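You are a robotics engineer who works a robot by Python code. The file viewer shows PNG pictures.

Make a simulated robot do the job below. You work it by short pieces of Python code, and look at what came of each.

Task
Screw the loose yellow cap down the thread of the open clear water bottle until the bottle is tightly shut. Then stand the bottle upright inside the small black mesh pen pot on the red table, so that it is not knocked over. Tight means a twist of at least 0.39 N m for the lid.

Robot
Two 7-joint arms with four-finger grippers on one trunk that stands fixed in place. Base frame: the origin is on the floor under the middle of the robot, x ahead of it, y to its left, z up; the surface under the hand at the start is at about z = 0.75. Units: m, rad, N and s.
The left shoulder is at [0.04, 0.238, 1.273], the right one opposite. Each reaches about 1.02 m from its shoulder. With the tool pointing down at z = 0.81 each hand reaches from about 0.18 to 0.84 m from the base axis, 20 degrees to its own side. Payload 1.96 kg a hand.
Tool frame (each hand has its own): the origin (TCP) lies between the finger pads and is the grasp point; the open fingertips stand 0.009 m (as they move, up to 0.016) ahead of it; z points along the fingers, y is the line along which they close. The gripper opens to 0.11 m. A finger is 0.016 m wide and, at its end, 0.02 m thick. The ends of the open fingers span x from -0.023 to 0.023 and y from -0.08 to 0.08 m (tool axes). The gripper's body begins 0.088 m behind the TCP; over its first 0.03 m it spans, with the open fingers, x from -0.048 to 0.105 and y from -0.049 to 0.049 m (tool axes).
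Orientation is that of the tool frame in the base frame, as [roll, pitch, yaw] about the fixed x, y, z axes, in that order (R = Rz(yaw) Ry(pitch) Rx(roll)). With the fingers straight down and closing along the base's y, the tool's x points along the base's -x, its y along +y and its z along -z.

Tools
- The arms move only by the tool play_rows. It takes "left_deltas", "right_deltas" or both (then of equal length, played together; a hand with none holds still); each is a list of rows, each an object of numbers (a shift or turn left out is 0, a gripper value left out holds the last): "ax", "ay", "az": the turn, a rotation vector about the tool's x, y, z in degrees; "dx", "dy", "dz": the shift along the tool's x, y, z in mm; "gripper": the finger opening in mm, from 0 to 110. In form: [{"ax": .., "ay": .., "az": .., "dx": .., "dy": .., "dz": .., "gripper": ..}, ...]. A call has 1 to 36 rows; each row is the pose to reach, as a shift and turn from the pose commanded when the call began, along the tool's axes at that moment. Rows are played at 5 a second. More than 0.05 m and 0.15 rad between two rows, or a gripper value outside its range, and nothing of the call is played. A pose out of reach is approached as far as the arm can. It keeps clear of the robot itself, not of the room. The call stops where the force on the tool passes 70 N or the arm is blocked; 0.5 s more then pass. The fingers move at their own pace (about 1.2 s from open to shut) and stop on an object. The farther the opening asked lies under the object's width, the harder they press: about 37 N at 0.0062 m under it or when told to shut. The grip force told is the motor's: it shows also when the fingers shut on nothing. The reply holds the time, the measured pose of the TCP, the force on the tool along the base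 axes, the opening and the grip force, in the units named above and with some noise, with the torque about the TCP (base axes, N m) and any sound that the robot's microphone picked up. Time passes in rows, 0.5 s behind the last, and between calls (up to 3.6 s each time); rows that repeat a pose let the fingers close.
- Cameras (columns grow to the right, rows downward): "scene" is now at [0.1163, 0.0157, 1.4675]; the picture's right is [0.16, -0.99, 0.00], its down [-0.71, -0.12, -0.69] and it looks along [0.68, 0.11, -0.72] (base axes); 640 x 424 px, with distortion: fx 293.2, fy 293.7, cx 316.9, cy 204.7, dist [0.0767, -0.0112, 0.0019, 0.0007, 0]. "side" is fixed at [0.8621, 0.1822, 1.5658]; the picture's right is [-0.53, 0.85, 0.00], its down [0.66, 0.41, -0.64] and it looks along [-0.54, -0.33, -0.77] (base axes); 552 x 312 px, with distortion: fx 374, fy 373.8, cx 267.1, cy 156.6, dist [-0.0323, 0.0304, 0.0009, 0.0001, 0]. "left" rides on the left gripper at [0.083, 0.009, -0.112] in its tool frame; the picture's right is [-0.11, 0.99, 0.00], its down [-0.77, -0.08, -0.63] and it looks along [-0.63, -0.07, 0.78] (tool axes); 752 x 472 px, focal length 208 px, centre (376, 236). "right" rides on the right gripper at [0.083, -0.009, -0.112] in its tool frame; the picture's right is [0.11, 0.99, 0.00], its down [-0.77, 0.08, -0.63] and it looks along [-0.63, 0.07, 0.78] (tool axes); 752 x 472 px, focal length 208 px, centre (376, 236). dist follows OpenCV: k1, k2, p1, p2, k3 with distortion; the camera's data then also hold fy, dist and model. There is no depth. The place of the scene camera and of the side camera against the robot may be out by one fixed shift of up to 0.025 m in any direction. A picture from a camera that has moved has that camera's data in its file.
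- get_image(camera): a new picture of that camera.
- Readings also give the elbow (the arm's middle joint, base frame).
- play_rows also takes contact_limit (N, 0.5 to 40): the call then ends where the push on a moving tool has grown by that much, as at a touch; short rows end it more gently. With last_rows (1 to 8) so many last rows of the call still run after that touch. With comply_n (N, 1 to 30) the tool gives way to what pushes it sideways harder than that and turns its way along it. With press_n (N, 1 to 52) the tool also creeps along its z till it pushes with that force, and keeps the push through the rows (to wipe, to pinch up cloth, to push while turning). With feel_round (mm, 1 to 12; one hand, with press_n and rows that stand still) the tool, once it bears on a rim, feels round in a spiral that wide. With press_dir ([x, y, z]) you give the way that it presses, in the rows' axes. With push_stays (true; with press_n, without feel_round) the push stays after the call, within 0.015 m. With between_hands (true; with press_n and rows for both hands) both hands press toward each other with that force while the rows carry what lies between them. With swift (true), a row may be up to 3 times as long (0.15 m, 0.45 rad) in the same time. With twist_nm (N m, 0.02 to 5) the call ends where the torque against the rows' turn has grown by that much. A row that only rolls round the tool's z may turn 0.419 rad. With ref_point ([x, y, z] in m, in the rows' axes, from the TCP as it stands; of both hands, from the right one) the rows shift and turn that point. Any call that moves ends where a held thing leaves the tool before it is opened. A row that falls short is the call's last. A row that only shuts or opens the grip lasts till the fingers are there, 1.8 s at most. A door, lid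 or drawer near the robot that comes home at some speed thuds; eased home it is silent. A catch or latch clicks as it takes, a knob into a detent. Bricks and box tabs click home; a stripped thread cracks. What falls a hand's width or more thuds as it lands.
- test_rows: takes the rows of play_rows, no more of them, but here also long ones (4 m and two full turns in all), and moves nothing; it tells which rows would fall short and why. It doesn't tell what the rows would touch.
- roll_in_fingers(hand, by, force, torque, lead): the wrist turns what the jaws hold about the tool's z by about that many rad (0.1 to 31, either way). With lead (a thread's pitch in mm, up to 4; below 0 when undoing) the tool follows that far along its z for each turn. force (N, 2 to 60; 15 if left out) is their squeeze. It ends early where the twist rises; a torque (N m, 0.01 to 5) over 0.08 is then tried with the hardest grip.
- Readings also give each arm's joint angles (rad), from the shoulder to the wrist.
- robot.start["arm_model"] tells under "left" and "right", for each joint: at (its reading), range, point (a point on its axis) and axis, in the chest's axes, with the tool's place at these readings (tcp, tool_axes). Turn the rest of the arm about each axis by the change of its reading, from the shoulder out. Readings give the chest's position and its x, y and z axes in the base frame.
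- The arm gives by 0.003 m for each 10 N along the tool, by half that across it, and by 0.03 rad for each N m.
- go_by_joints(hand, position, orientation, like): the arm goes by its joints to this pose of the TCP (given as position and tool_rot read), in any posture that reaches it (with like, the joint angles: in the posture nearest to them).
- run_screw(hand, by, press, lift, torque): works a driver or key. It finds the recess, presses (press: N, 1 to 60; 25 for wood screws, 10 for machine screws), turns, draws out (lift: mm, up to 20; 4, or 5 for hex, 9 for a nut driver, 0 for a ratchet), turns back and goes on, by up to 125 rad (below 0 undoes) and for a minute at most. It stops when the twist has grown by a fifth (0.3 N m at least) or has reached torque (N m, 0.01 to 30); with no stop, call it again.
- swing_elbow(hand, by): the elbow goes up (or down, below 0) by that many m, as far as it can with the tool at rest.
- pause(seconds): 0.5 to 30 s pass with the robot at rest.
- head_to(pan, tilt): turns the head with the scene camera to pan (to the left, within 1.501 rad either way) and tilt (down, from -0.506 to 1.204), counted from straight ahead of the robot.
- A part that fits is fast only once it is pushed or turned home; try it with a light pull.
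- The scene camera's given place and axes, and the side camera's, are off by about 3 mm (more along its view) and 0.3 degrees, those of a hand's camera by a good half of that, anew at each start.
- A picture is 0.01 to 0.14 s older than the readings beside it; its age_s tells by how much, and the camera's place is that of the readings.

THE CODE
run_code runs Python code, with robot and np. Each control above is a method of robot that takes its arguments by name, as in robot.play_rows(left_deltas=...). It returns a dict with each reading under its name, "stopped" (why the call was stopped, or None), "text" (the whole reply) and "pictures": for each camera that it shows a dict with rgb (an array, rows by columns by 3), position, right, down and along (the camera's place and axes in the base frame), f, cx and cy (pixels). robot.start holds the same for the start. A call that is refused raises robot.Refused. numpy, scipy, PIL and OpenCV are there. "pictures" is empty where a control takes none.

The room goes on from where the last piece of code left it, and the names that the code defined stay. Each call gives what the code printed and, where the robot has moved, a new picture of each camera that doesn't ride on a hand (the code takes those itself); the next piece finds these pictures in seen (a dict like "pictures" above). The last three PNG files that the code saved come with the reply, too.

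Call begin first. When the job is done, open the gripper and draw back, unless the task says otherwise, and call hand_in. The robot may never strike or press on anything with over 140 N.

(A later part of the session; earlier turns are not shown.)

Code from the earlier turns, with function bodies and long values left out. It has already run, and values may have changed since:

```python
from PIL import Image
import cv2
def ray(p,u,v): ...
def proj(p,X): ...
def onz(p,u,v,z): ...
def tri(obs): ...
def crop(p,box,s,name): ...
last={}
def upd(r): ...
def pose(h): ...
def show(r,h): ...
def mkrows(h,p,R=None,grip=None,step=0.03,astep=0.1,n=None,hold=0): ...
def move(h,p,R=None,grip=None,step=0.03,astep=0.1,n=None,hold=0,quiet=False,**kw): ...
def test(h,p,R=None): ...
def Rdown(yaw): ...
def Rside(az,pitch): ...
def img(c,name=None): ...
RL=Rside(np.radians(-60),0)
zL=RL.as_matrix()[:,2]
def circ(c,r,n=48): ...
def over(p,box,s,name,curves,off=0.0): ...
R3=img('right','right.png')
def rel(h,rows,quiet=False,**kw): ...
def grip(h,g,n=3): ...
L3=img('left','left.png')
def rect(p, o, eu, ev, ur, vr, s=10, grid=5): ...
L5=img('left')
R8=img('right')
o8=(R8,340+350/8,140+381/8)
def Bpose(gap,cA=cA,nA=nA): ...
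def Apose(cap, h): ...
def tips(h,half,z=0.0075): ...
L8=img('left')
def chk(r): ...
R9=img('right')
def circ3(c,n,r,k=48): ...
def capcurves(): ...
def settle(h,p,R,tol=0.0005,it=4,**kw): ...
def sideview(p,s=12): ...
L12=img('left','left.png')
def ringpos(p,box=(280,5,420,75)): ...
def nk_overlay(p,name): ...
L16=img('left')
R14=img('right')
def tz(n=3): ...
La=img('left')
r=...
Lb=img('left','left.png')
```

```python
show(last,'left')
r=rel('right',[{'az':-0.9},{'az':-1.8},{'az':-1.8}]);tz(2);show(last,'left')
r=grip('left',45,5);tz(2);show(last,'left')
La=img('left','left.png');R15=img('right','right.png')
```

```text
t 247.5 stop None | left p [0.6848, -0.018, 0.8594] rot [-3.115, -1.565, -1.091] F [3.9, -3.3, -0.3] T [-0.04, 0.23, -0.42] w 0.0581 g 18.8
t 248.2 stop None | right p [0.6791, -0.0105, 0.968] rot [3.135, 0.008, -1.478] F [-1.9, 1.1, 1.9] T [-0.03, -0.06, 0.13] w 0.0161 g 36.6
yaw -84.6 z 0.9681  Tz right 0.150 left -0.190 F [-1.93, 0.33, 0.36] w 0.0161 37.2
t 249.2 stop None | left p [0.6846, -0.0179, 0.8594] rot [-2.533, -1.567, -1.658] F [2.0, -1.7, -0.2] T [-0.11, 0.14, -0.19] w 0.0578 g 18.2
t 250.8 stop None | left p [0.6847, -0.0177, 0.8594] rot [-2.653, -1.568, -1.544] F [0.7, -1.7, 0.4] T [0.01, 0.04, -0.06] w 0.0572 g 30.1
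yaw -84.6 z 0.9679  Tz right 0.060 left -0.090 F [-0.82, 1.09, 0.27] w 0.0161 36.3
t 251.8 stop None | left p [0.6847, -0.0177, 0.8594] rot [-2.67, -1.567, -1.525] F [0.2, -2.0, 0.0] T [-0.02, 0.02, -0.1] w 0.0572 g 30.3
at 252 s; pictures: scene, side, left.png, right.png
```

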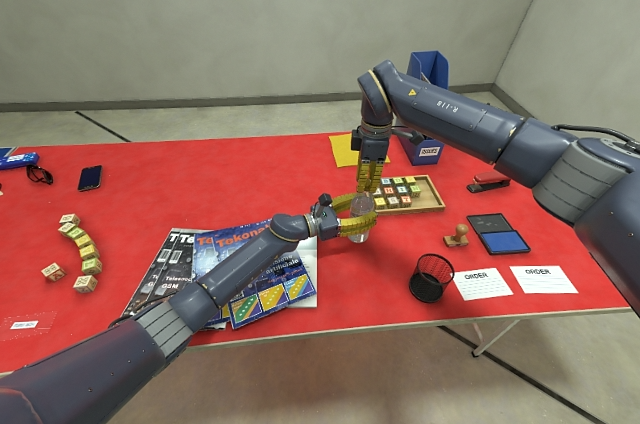

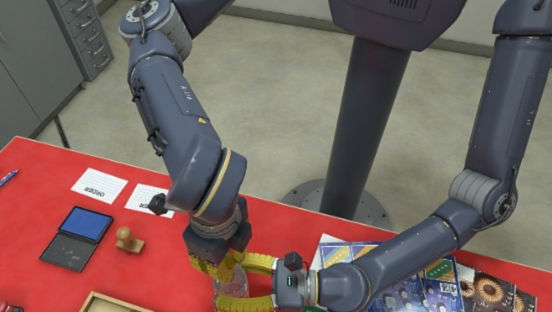

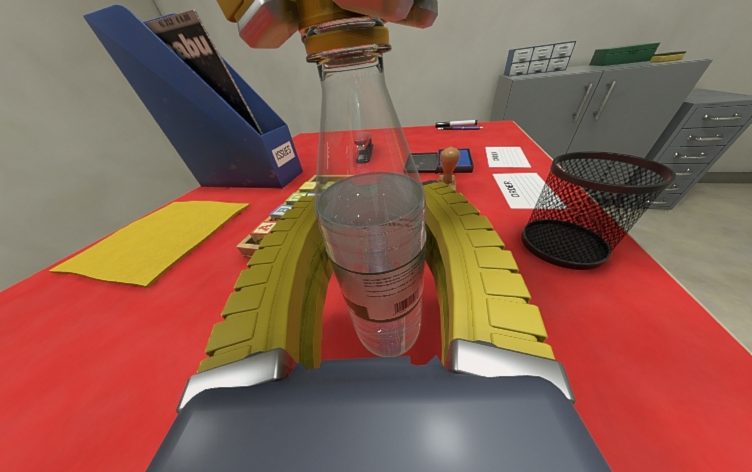

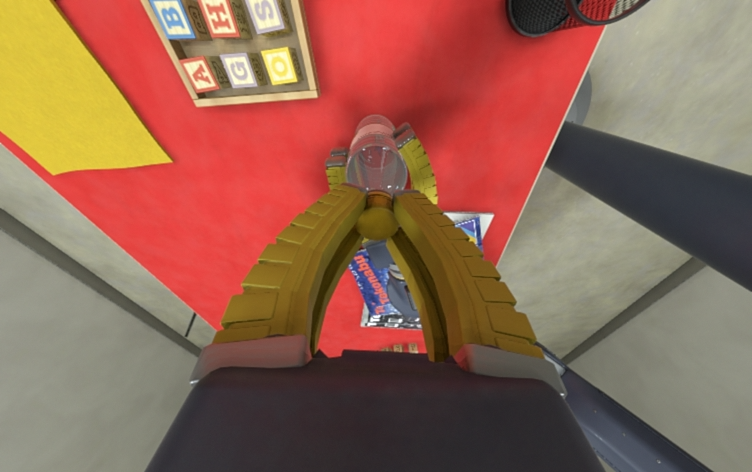

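```python
La=img('left')
for k in range(9):
    r=rel('right',[{'az':0.8},{'az':1.6},{'az':1.6}],quiet=True);print(r['stopped'],[l for l in r['text'].split('\n') if 'sound' in l or 'heard' in l],r['right_torque'][2],r['left_torque'][2],r['left_grasp_force'],r['left_gripper_width'])
    a,b=tz(1)
    if (abs(a)+abs(b))/2>0.58:break
Lb=img('left');crop(Lb,(250,0,450,90),5,'b.png')
Image.fromarray(np.hstack([La['rgb'][230:360,310:450],Lb['rgb'][230:360,310:450]])).resize((1120,520),Image.BICUBIC).save('a.png')
```

```text
None [] 0.35 -0.34 30.3 0.0572
yaw -85.8 z 0.9679  Tz right 0.400 left -0.420 F [-0.55, 2.02, -0.02] w 0.0161 36.8
None [] 0.51 -0.54 30.2 0.0575
yaw -87.1 z 0.9679  Tz right 0.510 left -0.520 F [-0.02, 2.0, 0.18] w 0.0161 36.2
None [] 0.55 -0.52 30.9 0.0572
yaw -88.4 z 0.9673  Tz right 0.540 left -0.550 F [-0.37, 2.34, 0.52] w 0.0161 35.7
None [] 0.6 -0.61 30.8 0.0574
yaw -90.2 z 0.9672  Tz right 0.590 left -0.610 F [-0.27, 2.83, 2.37] w 0.0156 35.9
at 257 s; pictures: scene, side, b.png, a.png
```

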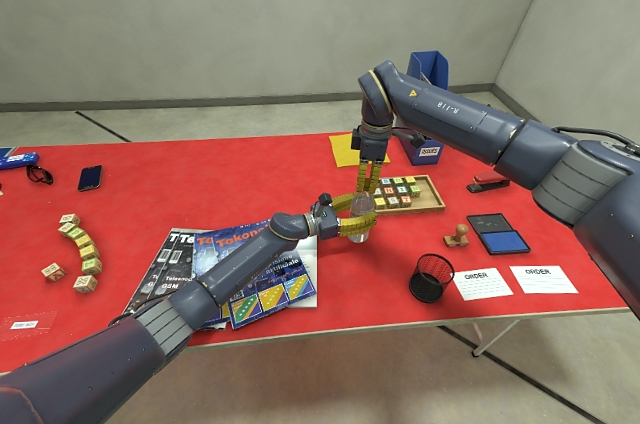

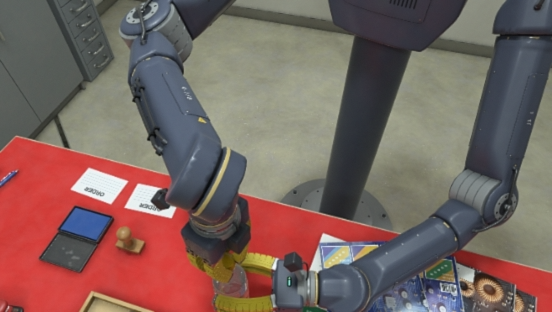

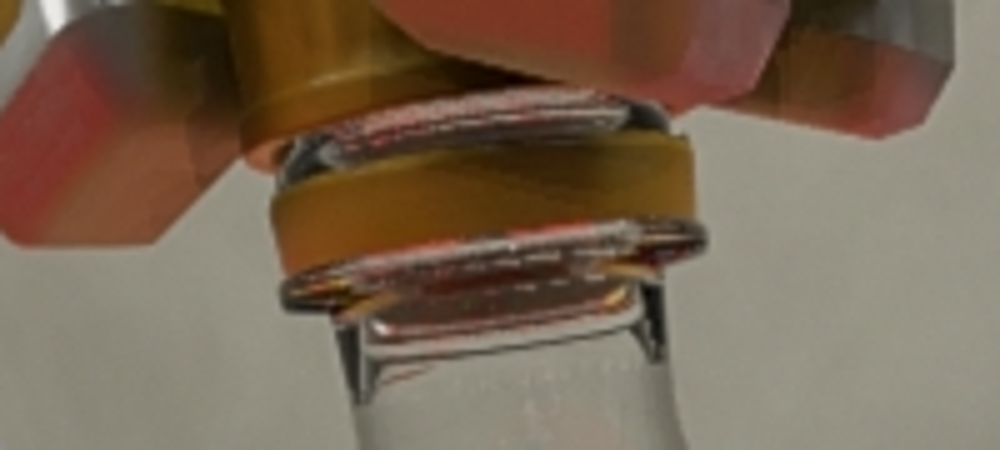

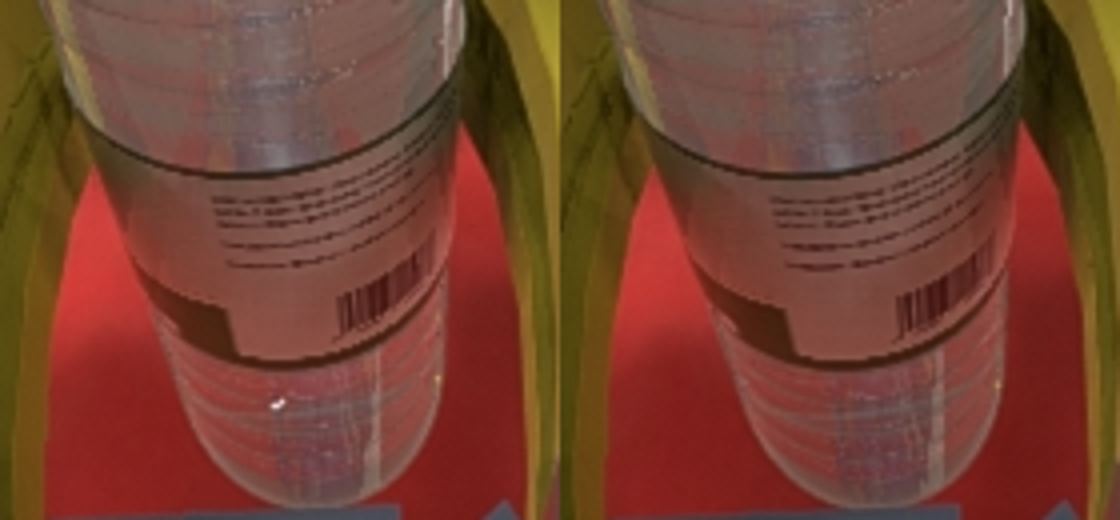

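```python
r=grip('right',46,5);show(r,'left')
pr,Rr=pose('right')
r=move('right',pr+[0,0,0.05],step=0.012)
pr,_=pose('right')
r=move('right',pr,Rdown(np.radians(45)),astep=0.14)
r=move('right',pr,Rdown(np.pi),astep=0.14,hold=2);print(r['right_joint angles'])
R16=img('right');crop(R16,(320,130,440,260),7,'a.png')
L17=img('left');crop(L17,(250,0,450,90),5,'b.png')
r=move('right',[0.56,-0.19,1.02],Rdown(np.pi),hold=1)
r=move('right',[0.55,-0.19,0.93],Rdown(np.pi),grip=100,step=0.02,hold=4)
R17=img('right','right.png')
```

```text
t 258.4 stop None | right p [0.6791, -0.0112, 0.9671] rot [3.136, 0.006, -1.579] F [-0.1, 0.2, -0.7] T [-0.03, 0.0, -0.01] w 0.0464 g 3.7
t 258.4 stop None | left p [0.6833, -0.0174, 0.8596] rot [-2.076, -1.565, -2.119] F [2.1, 0.2, -0.4] T [0.0, -0.08, 0.0] w 0.0572 g 29.9
t 259.8 stop None | right p [0.6784, -0.0097, 1.0175] rot [3.138, 0.006, -1.579] F [0.6, 0.4, 0.7] T [0.02, 0.03, 0.03] w 0.0464 g 3.0
t 263.6 stop None | right p [0.6803, -0.0101, 1.0179] rot [-3.14, 0.004, 0.786] F [0.2, 0.3, 0.7] T [-0.02, 0.01, 0.02] w 0.0464 g 3.8
t 267.4 stop None | right p [0.6771, -0.01, 1.0158] rot [-3.141, 0.002, 3.139] F [0.2, 0.3, 0.2] T [0.02, -0.01, 0.01] w 0.0464 g 3.5
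[1.686, 0.175, -1.868, 1.255, -1.854, 1.607, -2.576]
t 269.5 stop None | right p [0.5611, -0.1899, 1.021] rot [-3.141, 0.0, -3.137] F [-0.6, -0.1, -0.4] T [0.04, 0.01, 0.0] w 0.0464 g 3.0
t 271.4 stop None | right p [0.5514, -0.1908, 0.9294] rot [-3.14, -0.001, 3.137] F [0.4, -0.2, -0.1] T [0.01, 0.01, -0.02] w 0.1009 g 0.7
at 271 s; pictures: scene, side, a.png, b.png, right.png
```

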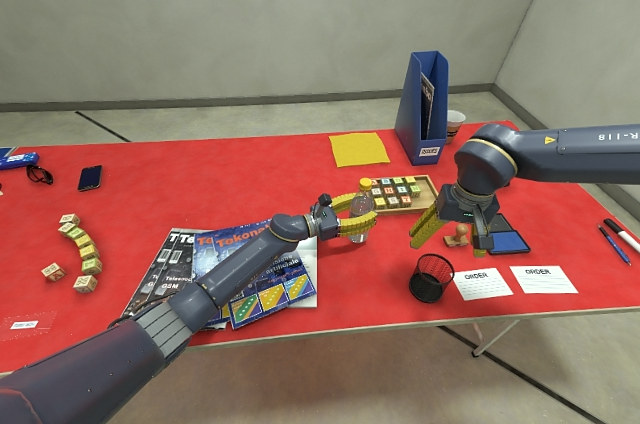

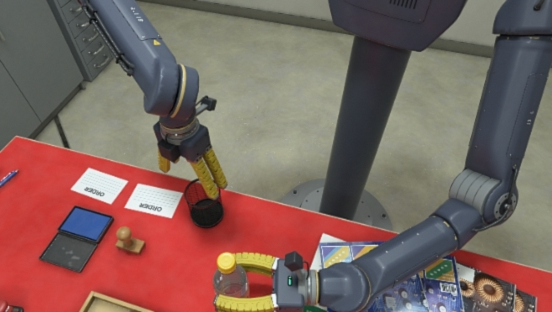

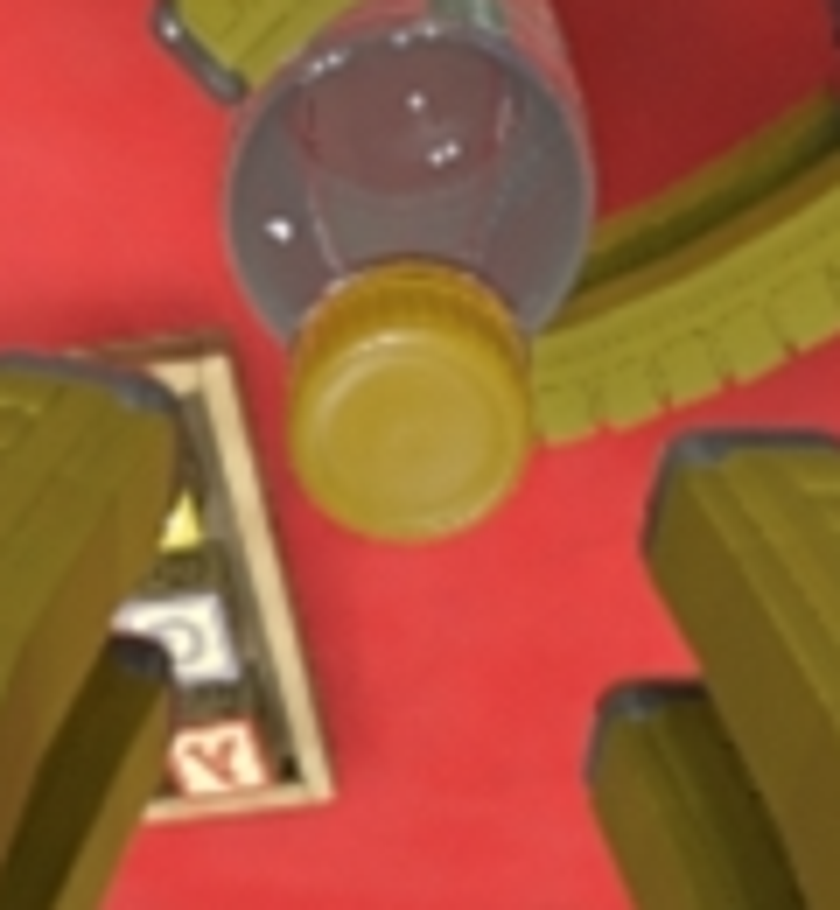

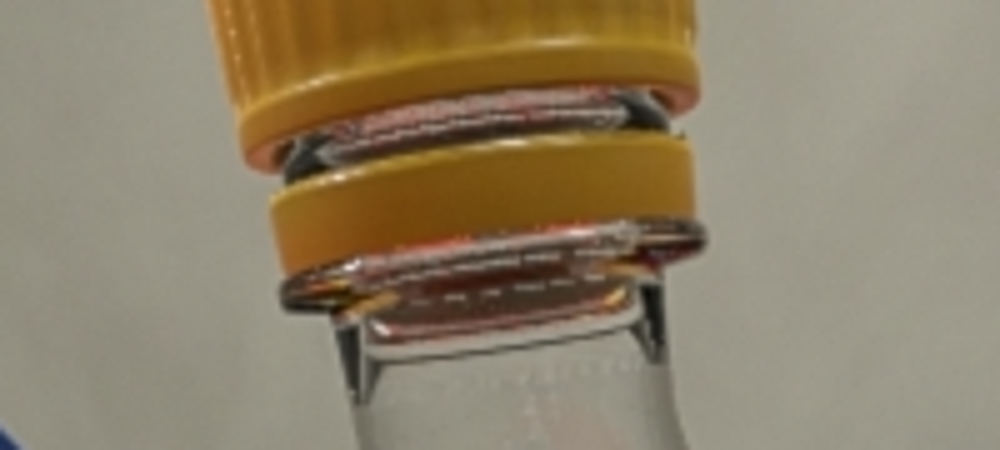

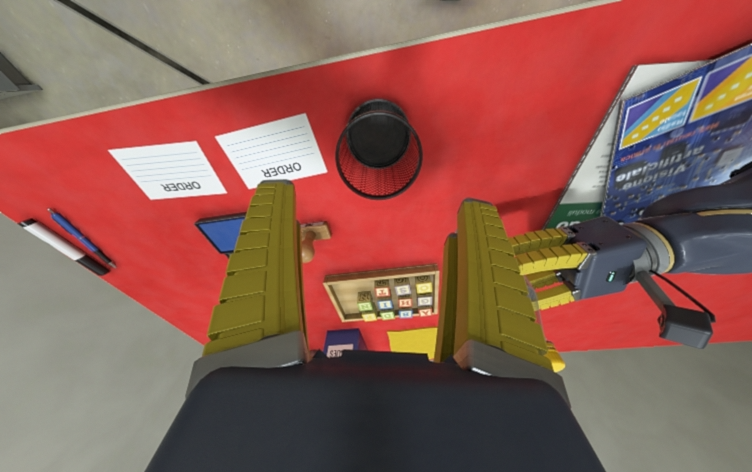

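```python
crop(R17,(320,85,440,210),8,'a.png')
crop(R3,(45,140,295,320),4,'b.png')
crop(L17,(505,140,695,280),5,'c.png')
```

```text
at 271 s; pictures: a.png, b.png, c.png
```

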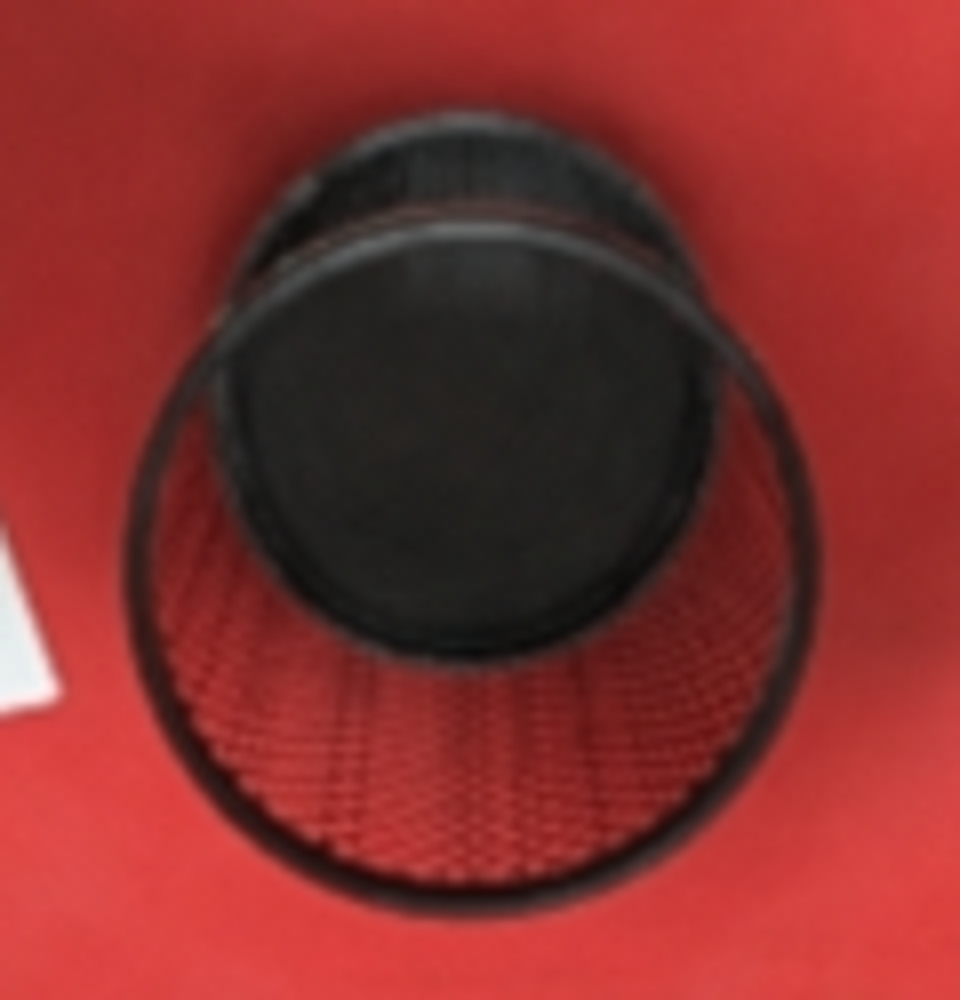

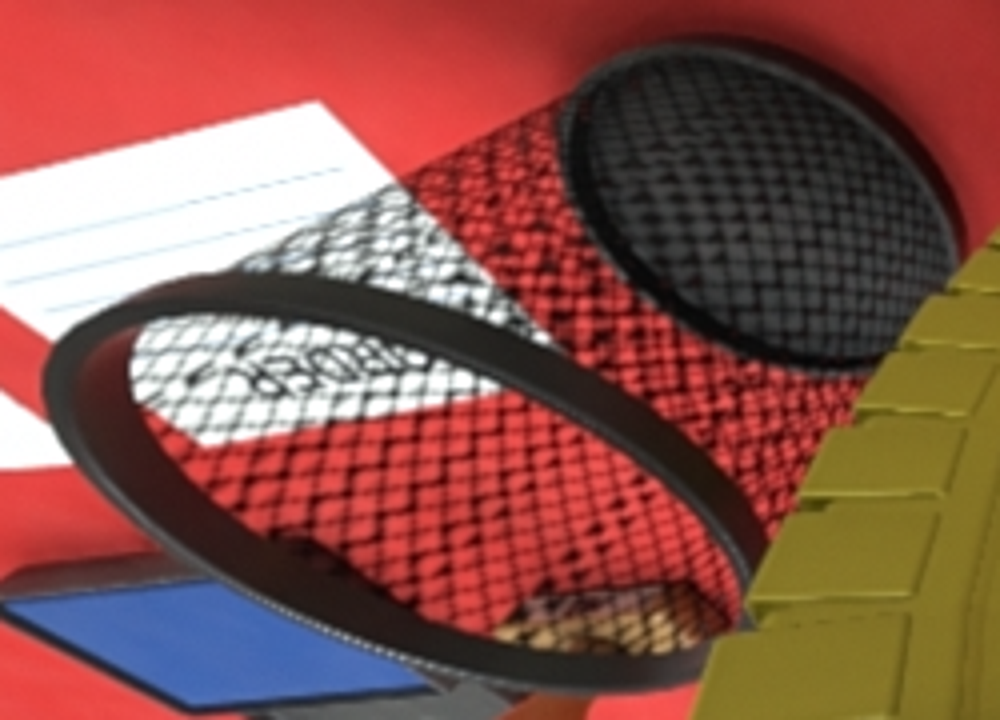

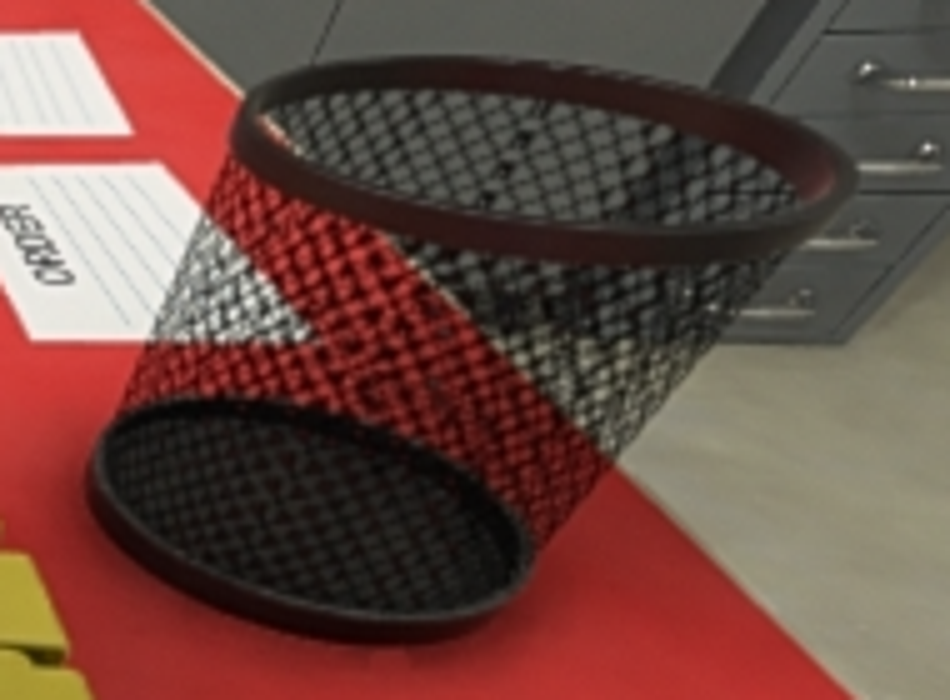

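```python
from scipy.optimize import least_squares
def fit(sets,x0):
    def res(x):
        out=[]
        for p,org,s,pts in sets:
            for a,b in pts:
                X=onz(p,org[0]+a/s,org[1]+b/s,x[2]);out.append(np.hypot(*(X[:2]-x[:2]))-x[3])
        return np.array(out)
    f=least_squares(res,x0);return f.x,np.std(f.fun)
rim=[(R17,(320,85),8,[(470,228),(137,570),(808,570),(470,905),(228,335),(715,330),(232,800),(715,797)]),
     (R3,(45,140),4,[(55,380),(200,305),(400,340),(600,430),(300,615),(150,535),(580,685)]),
     (L17,(505,140),5,[(252,105),(450,60),(700,92),(850,180),(680,230),(450,205),(300,160)])]
print(fit(rim,[0.536,-0.19,0.85,0.04]))
base=[(R17,(320,85),8,[(470,122),(220,400),(718,390),(470,665),(300,190),(640,190),(290,590),(650,585)]),
      (R3,(45,140),4,[(565,130),(690,50),(850,110),(950,240),(830,372),(650,300)]),
      (L17,(505,140),5,[(98,460),(200,400),(400,440),(530,555),(410,615),(200,565)])]
print(fit(base,[0.536,-0.19,0.755,0.04]))
print('cap top',onz(R16,320+410/7,130+432/7,0.967),ringpos(L17,(280,27,420,75)))
```

```text
(array([ 0.5338, -0.1902,  0.8485,  0.0386]), np.float64(0.0019574947675210794))
(array([ 0.5352, -0.1899,  0.761 ,  0.0394]), np.float64(0.0011210427412034008))
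cap top [ 0.6765 -0.0083  0.967 ] [ 0.684  -0.0157  0.9529]
at 271 s; pictures: none, as the robot has not moved
```

```python
r=grip('left',64,4)
r=grip('left',100,5)
pl,_=pose('left')
r=move('left',pl-0.07*zL+[0,0,0.005],RL,step=0.01,contact_limit=3,hold=1)
r=move('left',pl-0.08*zL+[0,0,0.018],RL,step=0.01,hold=2)
L18=img('left','left.png');crop(L18,(325,25,405,105),10,'b.png')
r=move('right',[0.56,-0.19,1.03],Rdown(np.pi),grip=44)
r=move('right',[0.679,-0.0105,1.03],Rdown(np.pi),hold=1)
r=move('right',[0.679,-0.0105,0.995],Rdown(np.pi),step=0.01,hold=3)
R18=img('right')
pr,Rr=pose('right');print(onz(R18,378,200,0.967))
over(R18,(320,140,440,260),7,'a.png',[circ([0.679,-0.0105,0.9665],0.015)]+tips('right',0.021))
```

```text
t 273.0 stop None | left p [0.683, -0.0173, 0.8595] rot [-2.529, -1.565, -1.663] F [0.2, 0.0, -0.5] T [0.02, -0.01, 0.03] w 0.0648 g 3.0
t 274.8 stop None | left p [0.683, -0.0173, 0.8595] rot [-2.524, -1.566, -1.669] F [0.1, 0.6, 0.6] T [-0.03, 0.03, 0.0] w 0.1007 g 0.4
t 278.1 stop None | left p [0.6469, 0.0432, 0.8642] rot [-2.607, -1.569, -1.581] F [-0.4, -0.6, 0.2] T [0.0, -0.03, 0.0] w 0.1007 g 0.4
t 279.0 stop None | left p [0.6439, 0.0511, 0.8779] rot [-2.818, -1.57, -1.373] F [-0.3, -0.1, 0.3] T [0.01, 0.01, -0.01] w 0.1007 g 0.9
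t 280.3 stop None | right p [0.5596, -0.1895, 1.0294] rot [-3.141, 0.002, -3.137] F [0.9, -0.6, -0.3] T [0.0, 0.0, -0.01] w 0.0453 g 3.2
t 282.3 stop None | right p [0.6784, -0.0127, 1.032] rot [3.132, 0.0, 3.134] F [0.8, 0.4, 0.0] T [0.01, -0.03, -0.01] w 0.0453 g 3.2
t 283.7 stop None | right p [0.679, -0.0088, 0.9945] rot [-3.141, 0.001, -3.139] F [0.1, 1.0, 0.0] T [0.02, 0.02, -0.02] w 0.0453 g 3.4
[ 0.673  -0.0078  0.967 ]
at 284 s; pictures: scene, side, left.png, b.png, a.png
```

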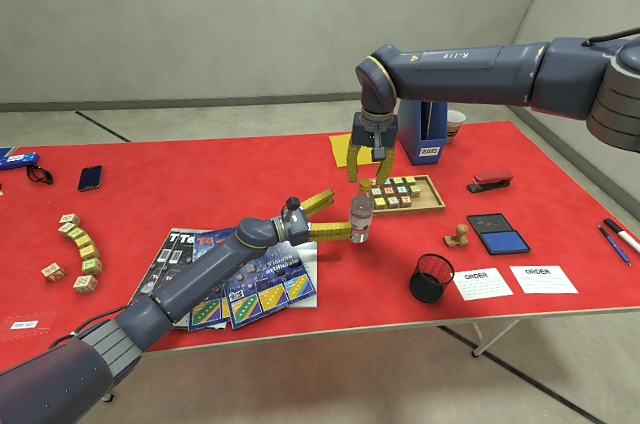

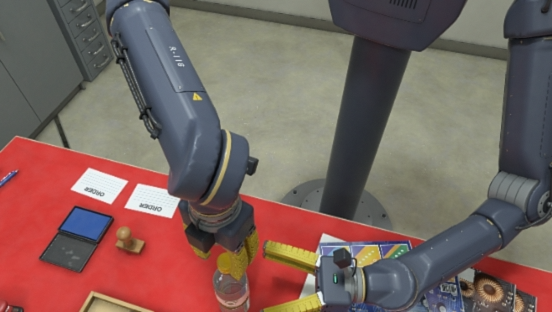

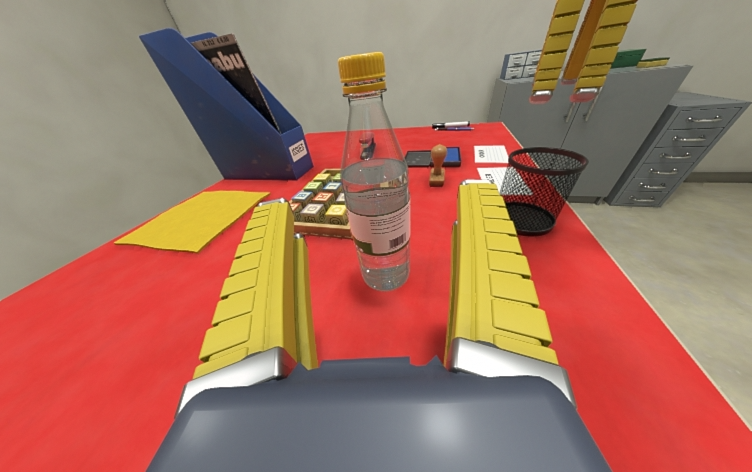

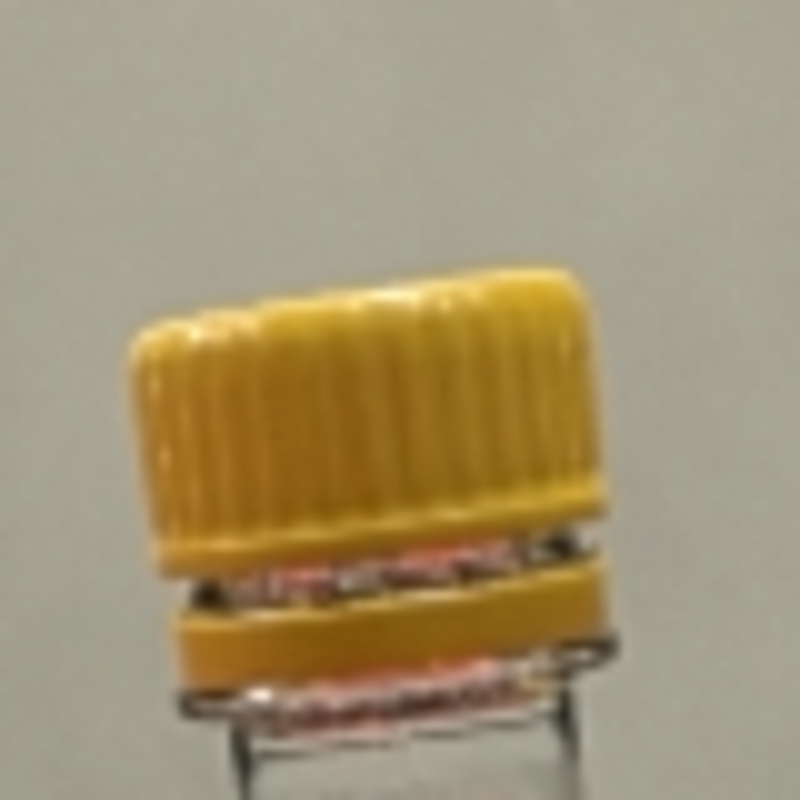

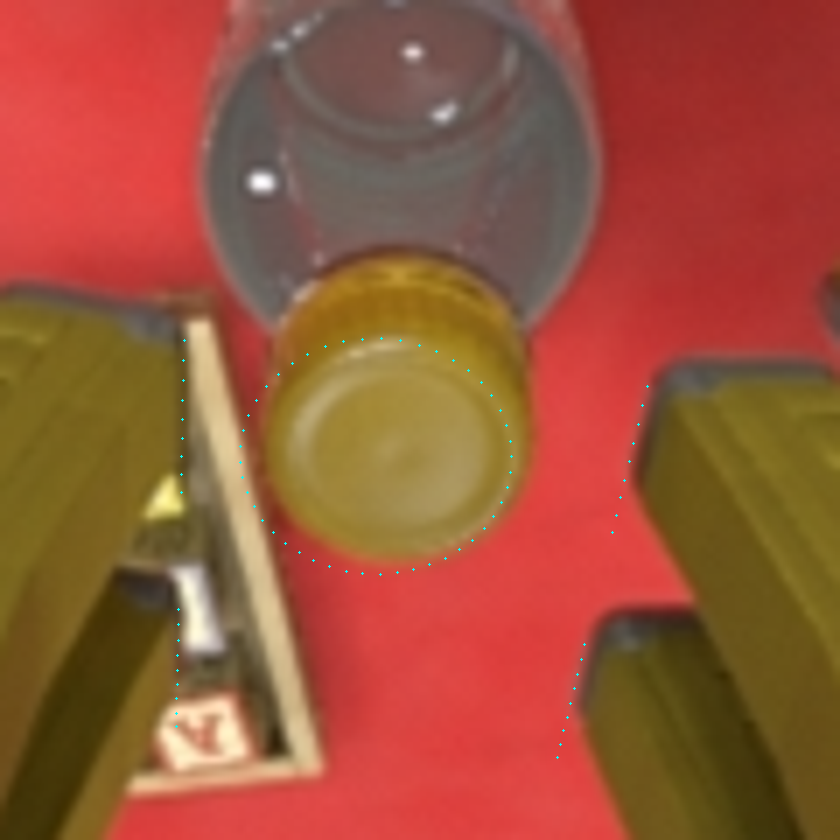

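```python
eu=RL.as_matrix()[:,1];ev=np.array([0,0,-1.])
a=rect(L12,np.array([0.6825,-0.0107,0.9525]),eu,ev,(-22,22),(-22,12),14,grid=2)
b=rect(L18,np.array([0.6815,-0.009,0.9525]),eu,ev,(-22,22),(-22,12),14,grid=2)
Image.fromarray(np.hstack([a,b])).save('a.png')
```

```text
at 284 s; pictures: a.png
```

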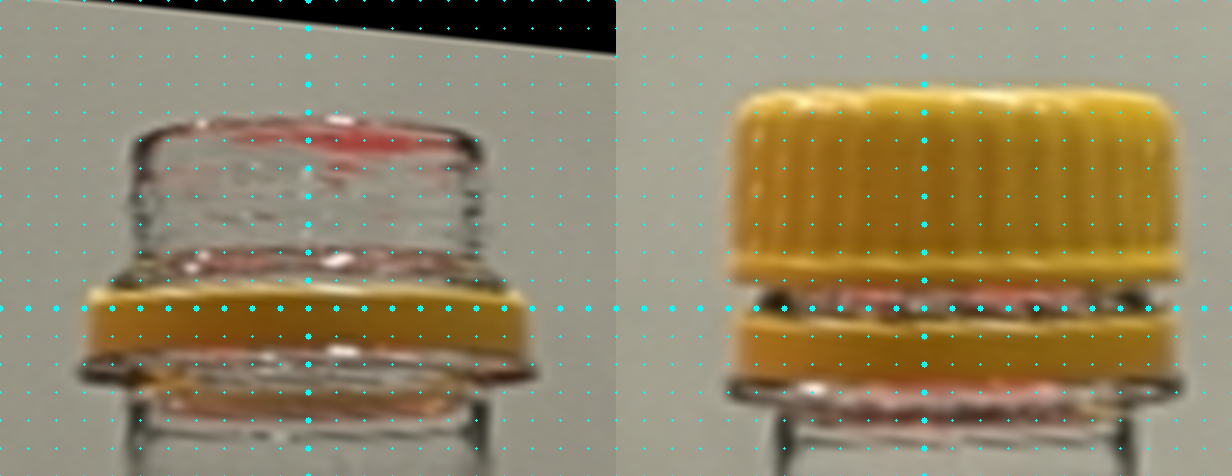

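```python
def enh(p,box,s):
    x0,y0,x1,y1=box
    a=p['rgb'][y0:y1,x0:x1].astype(float)/255
    a=np.clip(a,0,1)**0.6
    return cv2.resize((a*255).astype(np.uint8),None,fx=s,fy=s,interpolation=cv2.INTER_LANCZOS4)
c8=onz(*o8,0.7635)
A=enh(R8,(360,162,408,210),12)
for d,col in((0,(0,255,255)),(0.009,(255,0,255)),(0.012,(255,255,255))):
    for rr in ((0.0157,0.0135) if d==0 else (0.0098,)):
        for q in (proj(R8,circ(c8-[0,0,d],rr,36))-[360,162])*12: cv2.circle(A,(int(q[0]),int(q[1])),1,col,-1)
Bm=enh(L8,(353,212,401,260),12)
C=enh(R9 if False else L3,(0,0,48,48),12) if False else enh(L5,(418,268,466,316),12)
Image.fromarray(np.hstack([A,Bm])).save('a.png')
```

```text
at 284 s; pictures: a.png
```

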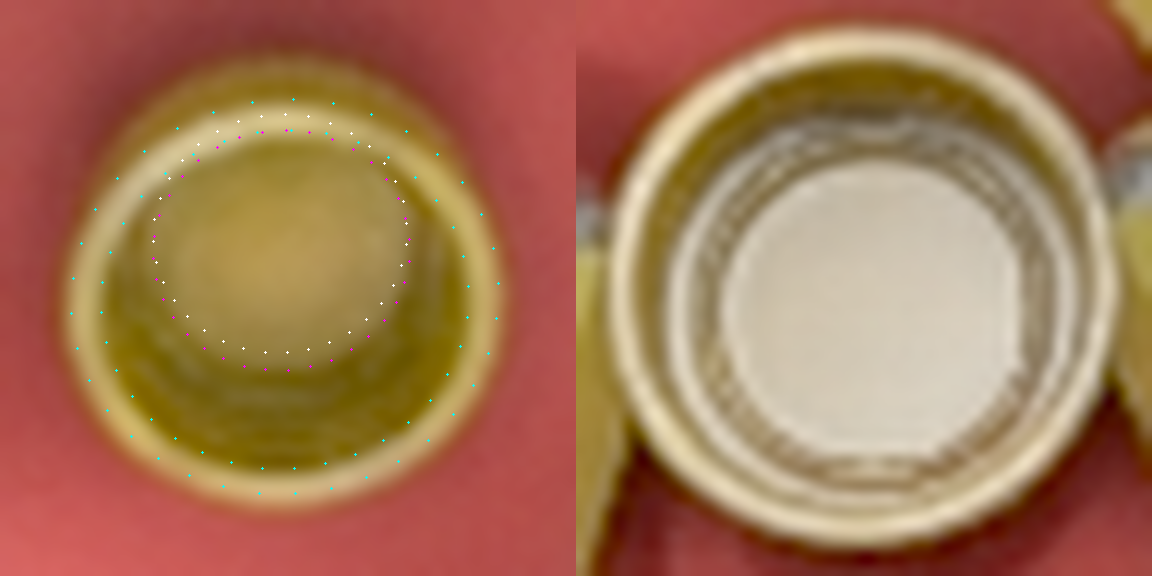

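```python
G=np.array([0.6795,-0.0092,0.9662])
r=move('right',G+[0,0,0.012],Rdown(np.pi),step=0.006,hold=1)
r=move('right',G,Rdown(np.pi),step=0.003,contact_limit=3,hold=1)
settle('right',G,Rdown(np.pi),tol=0.0008)
r=grip('right',26,5)
R19=img('right');crop(R19,(320,150,440,260),7,'a.png')
L19=img('left');crop(L19,(305,15,425,115),8,'b.png')
```

```text
t 284.7 stop None | right p [0.6791, -0.0099, 0.9774] rot [-3.141, 0.001, -3.139] F [-0.7, 0.2, -1.3] T [-0.01, 0.03, 0.0] w 0.0453 g 3.7
t 285.9 stop None | right p [0.6788, -0.0085, 0.9664] rot [-3.141, 0.001, -3.139] F [-0.3, 0.3, -0.2] T [0.01, -0.02, 0.02] w 0.0453 g 3.3
right err mm [-0.5  0.3  0.4] deg 0.3012452177995451 F [-0.3, -0.1, 0.7]
t 290.3 stop None | right p [0.679, -0.009, 0.9666] rot [-3.14, 0.002, 3.137] F [0.0, 0.8, 1.3] T [-0.04, -0.03, 0.02] w 0.0273 g 4.1
at 290 s; pictures: scene, side, a.png, b.png
```

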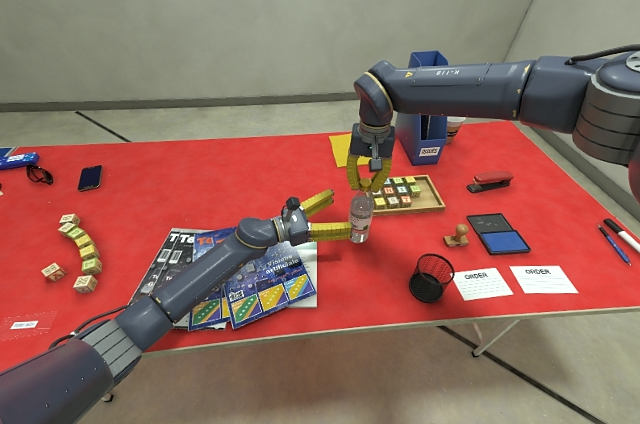

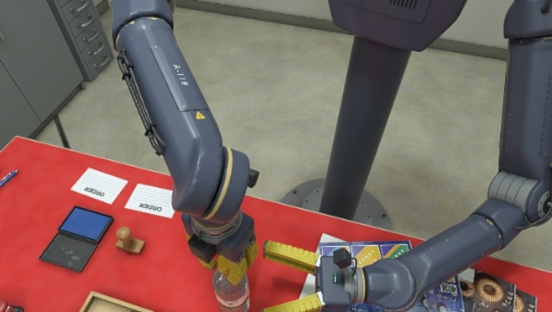

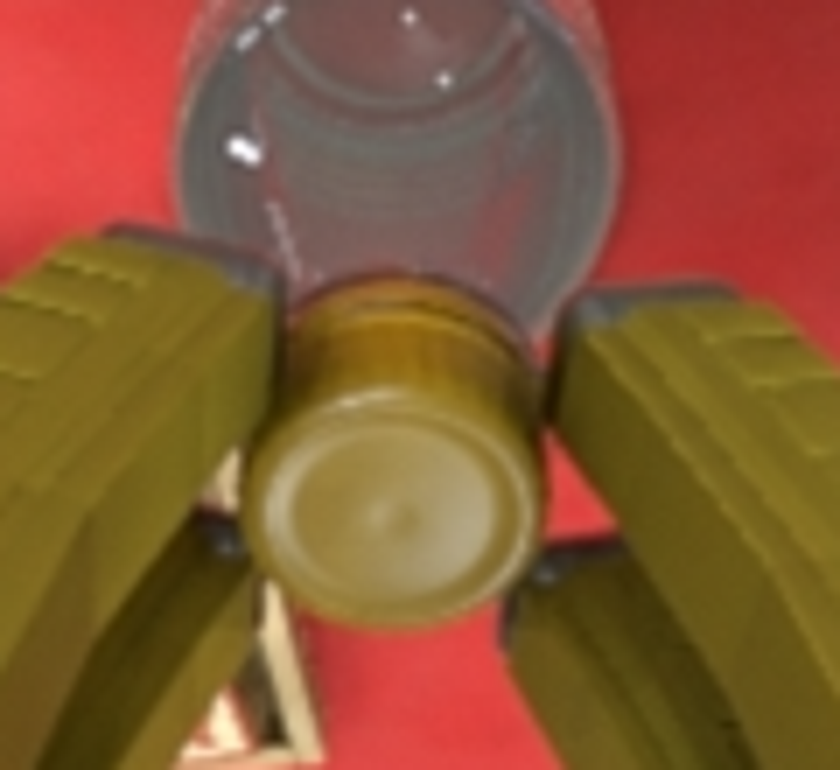

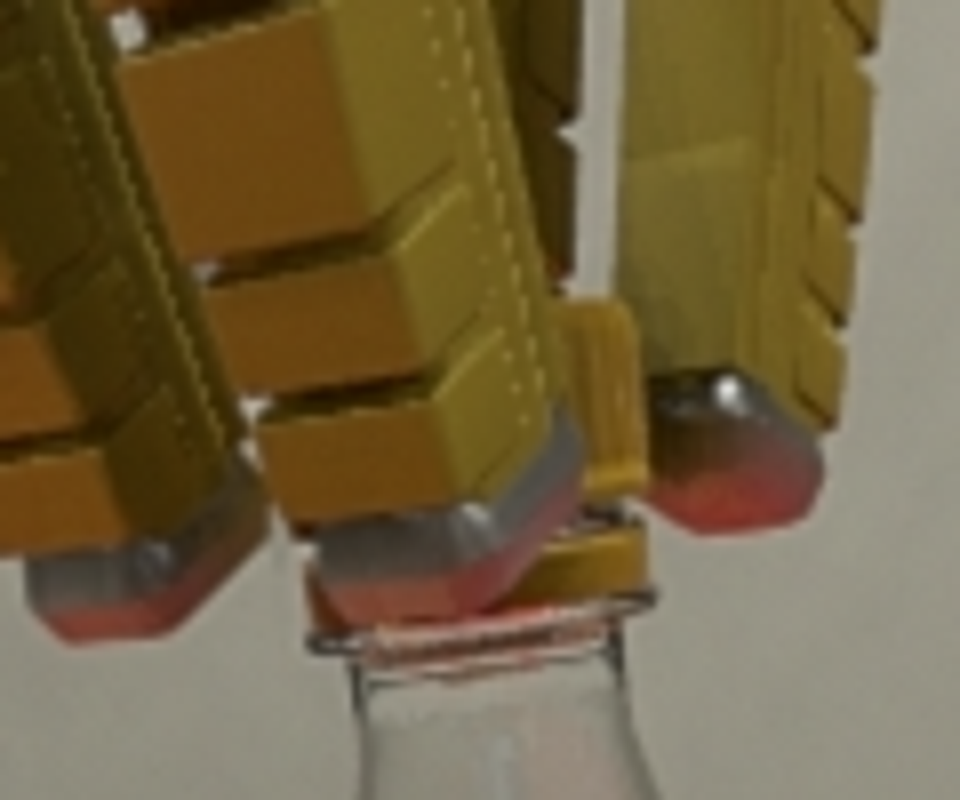

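```python
r=grip('right',8,5)
R20=img('right')
r=rel('right',[{'dz':-2.0*i} for i in range(1,6)]+[{'dz':-10}]*2)
Ra=img('right')
r=upd(robot.pause(seconds=8));show(r,'right');print(r.get('right_mean force'))
Rb=img('right')
Image.fromarray(np.hstack([p['rgb'][130:255,335:425] for p in(R20,Ra,Rb)])).resize((1350,625),Image.BICUBIC).save('a.png')
L20=img('left','left.png')
```

```text
t 292.1 stop None | right p [0.6805, -0.0075, 0.9677] rot [-3.14, 0.002, 3.137] F [-0.9, 0.4, 3.3] T [0.0, -0.01, 0.03] w 0.0177 g 31.3
t 293.7 stop None | right p [0.6788, -0.0076, 0.9761] rot [-3.14, 0.002, 3.137] F [-0.5, -0.4, -4.2] T [-0.02, 0.0, 0.02] w 0.0169 g 29.8
t 301.7 stop None | right p [0.6789, -0.0076, 0.9759] rot [-3.14, 0.002, 3.137] F [-0.6, 0.5, -4.6] T [0.02, 0.03, -0.03] w 0.0156 g 28.3
[0.09, 0.0, -4.2]
at 302 s; pictures: scene, side, a.png, left.png
```

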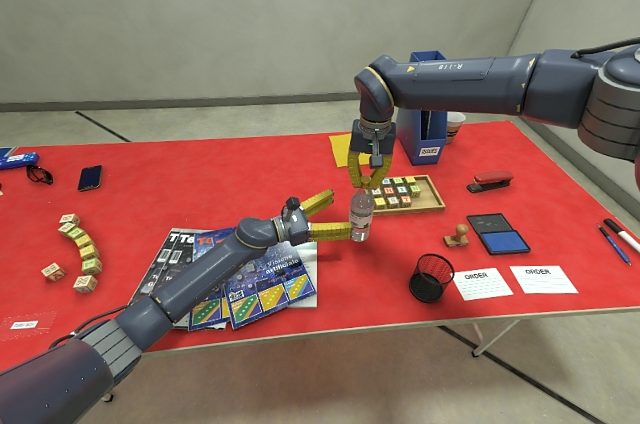

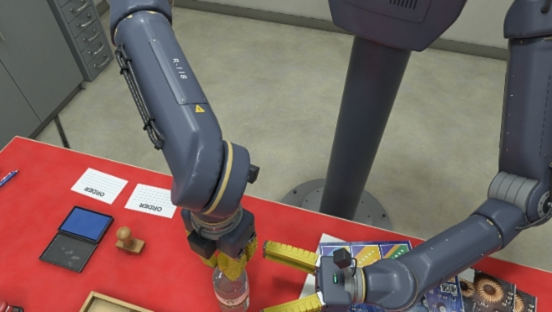

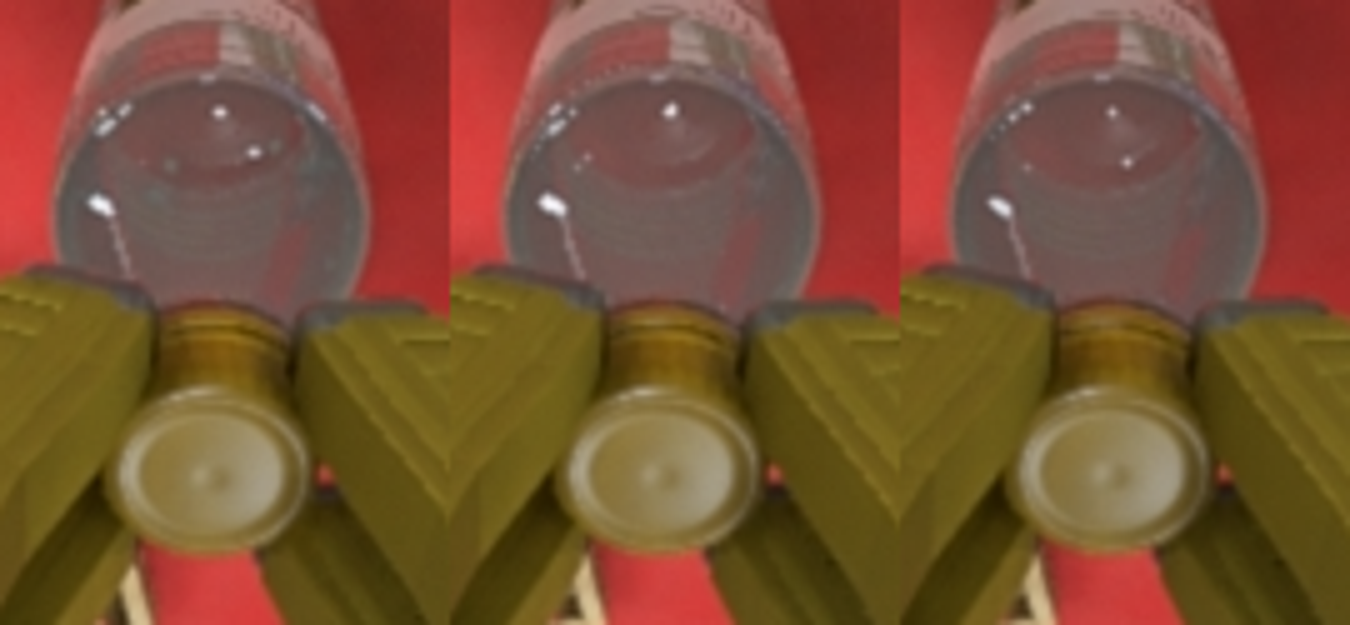

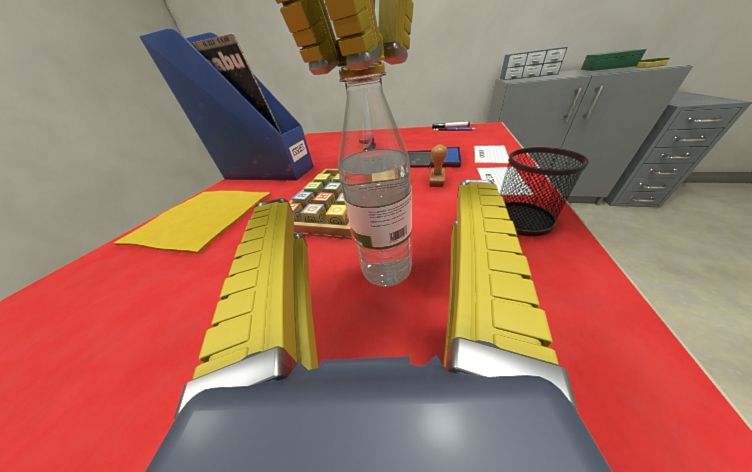

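```python
for i in range(4):
    r=upd(robot.pause(seconds=4));show(r,'right')
Rc=img('right');L21=img('left')
Image.fromarray(np.hstack([p['rgb'][130:255,335:425] for p in(Ra,Rb,Rc)])).resize((1350,625),Image.BICUBIC).save('a.png')
Image.fromarray(np.hstack([p['rgb'][20:110,300:420] for p in(L20,L21)])).resize((1440,540),Image.BICUBIC).save('b.png')
```

```text
t 305.7 stop None | right p [0.6789, -0.0076, 0.9759] rot [-3.14, 0.002, 3.137] F [-0.3, -0.1, -4.7] T [0.0, -0.02, 0.0] w 0.0156 g 27.7
t 309.7 stop None | right p [0.6789, -0.0076, 0.9759] rot [-3.14, 0.002, 3.137] F [0.2, 0.4, -4.0] T [0.02, -0.01, 0.0] w 0.0156 g 28.1
t 313.7 stop None | right p [0.6789, -0.0076, 0.9759] rot [-3.14, 0.002, 3.137] F [-0.5, 0.1, -4.4] T [0.0, 0.02, 0.0] w 0.0154 g 27.7
t 317.7 stop None | right p [0.6789, -0.0076, 0.9759] rot [-3.14, 0.002, 3.137] F [0.5, 0.5, -4.1] T [0.01, 0.02, -0.01] w 0.0154 g 27.5
at 318 s; pictures: scene, side, a.png, b.png
```

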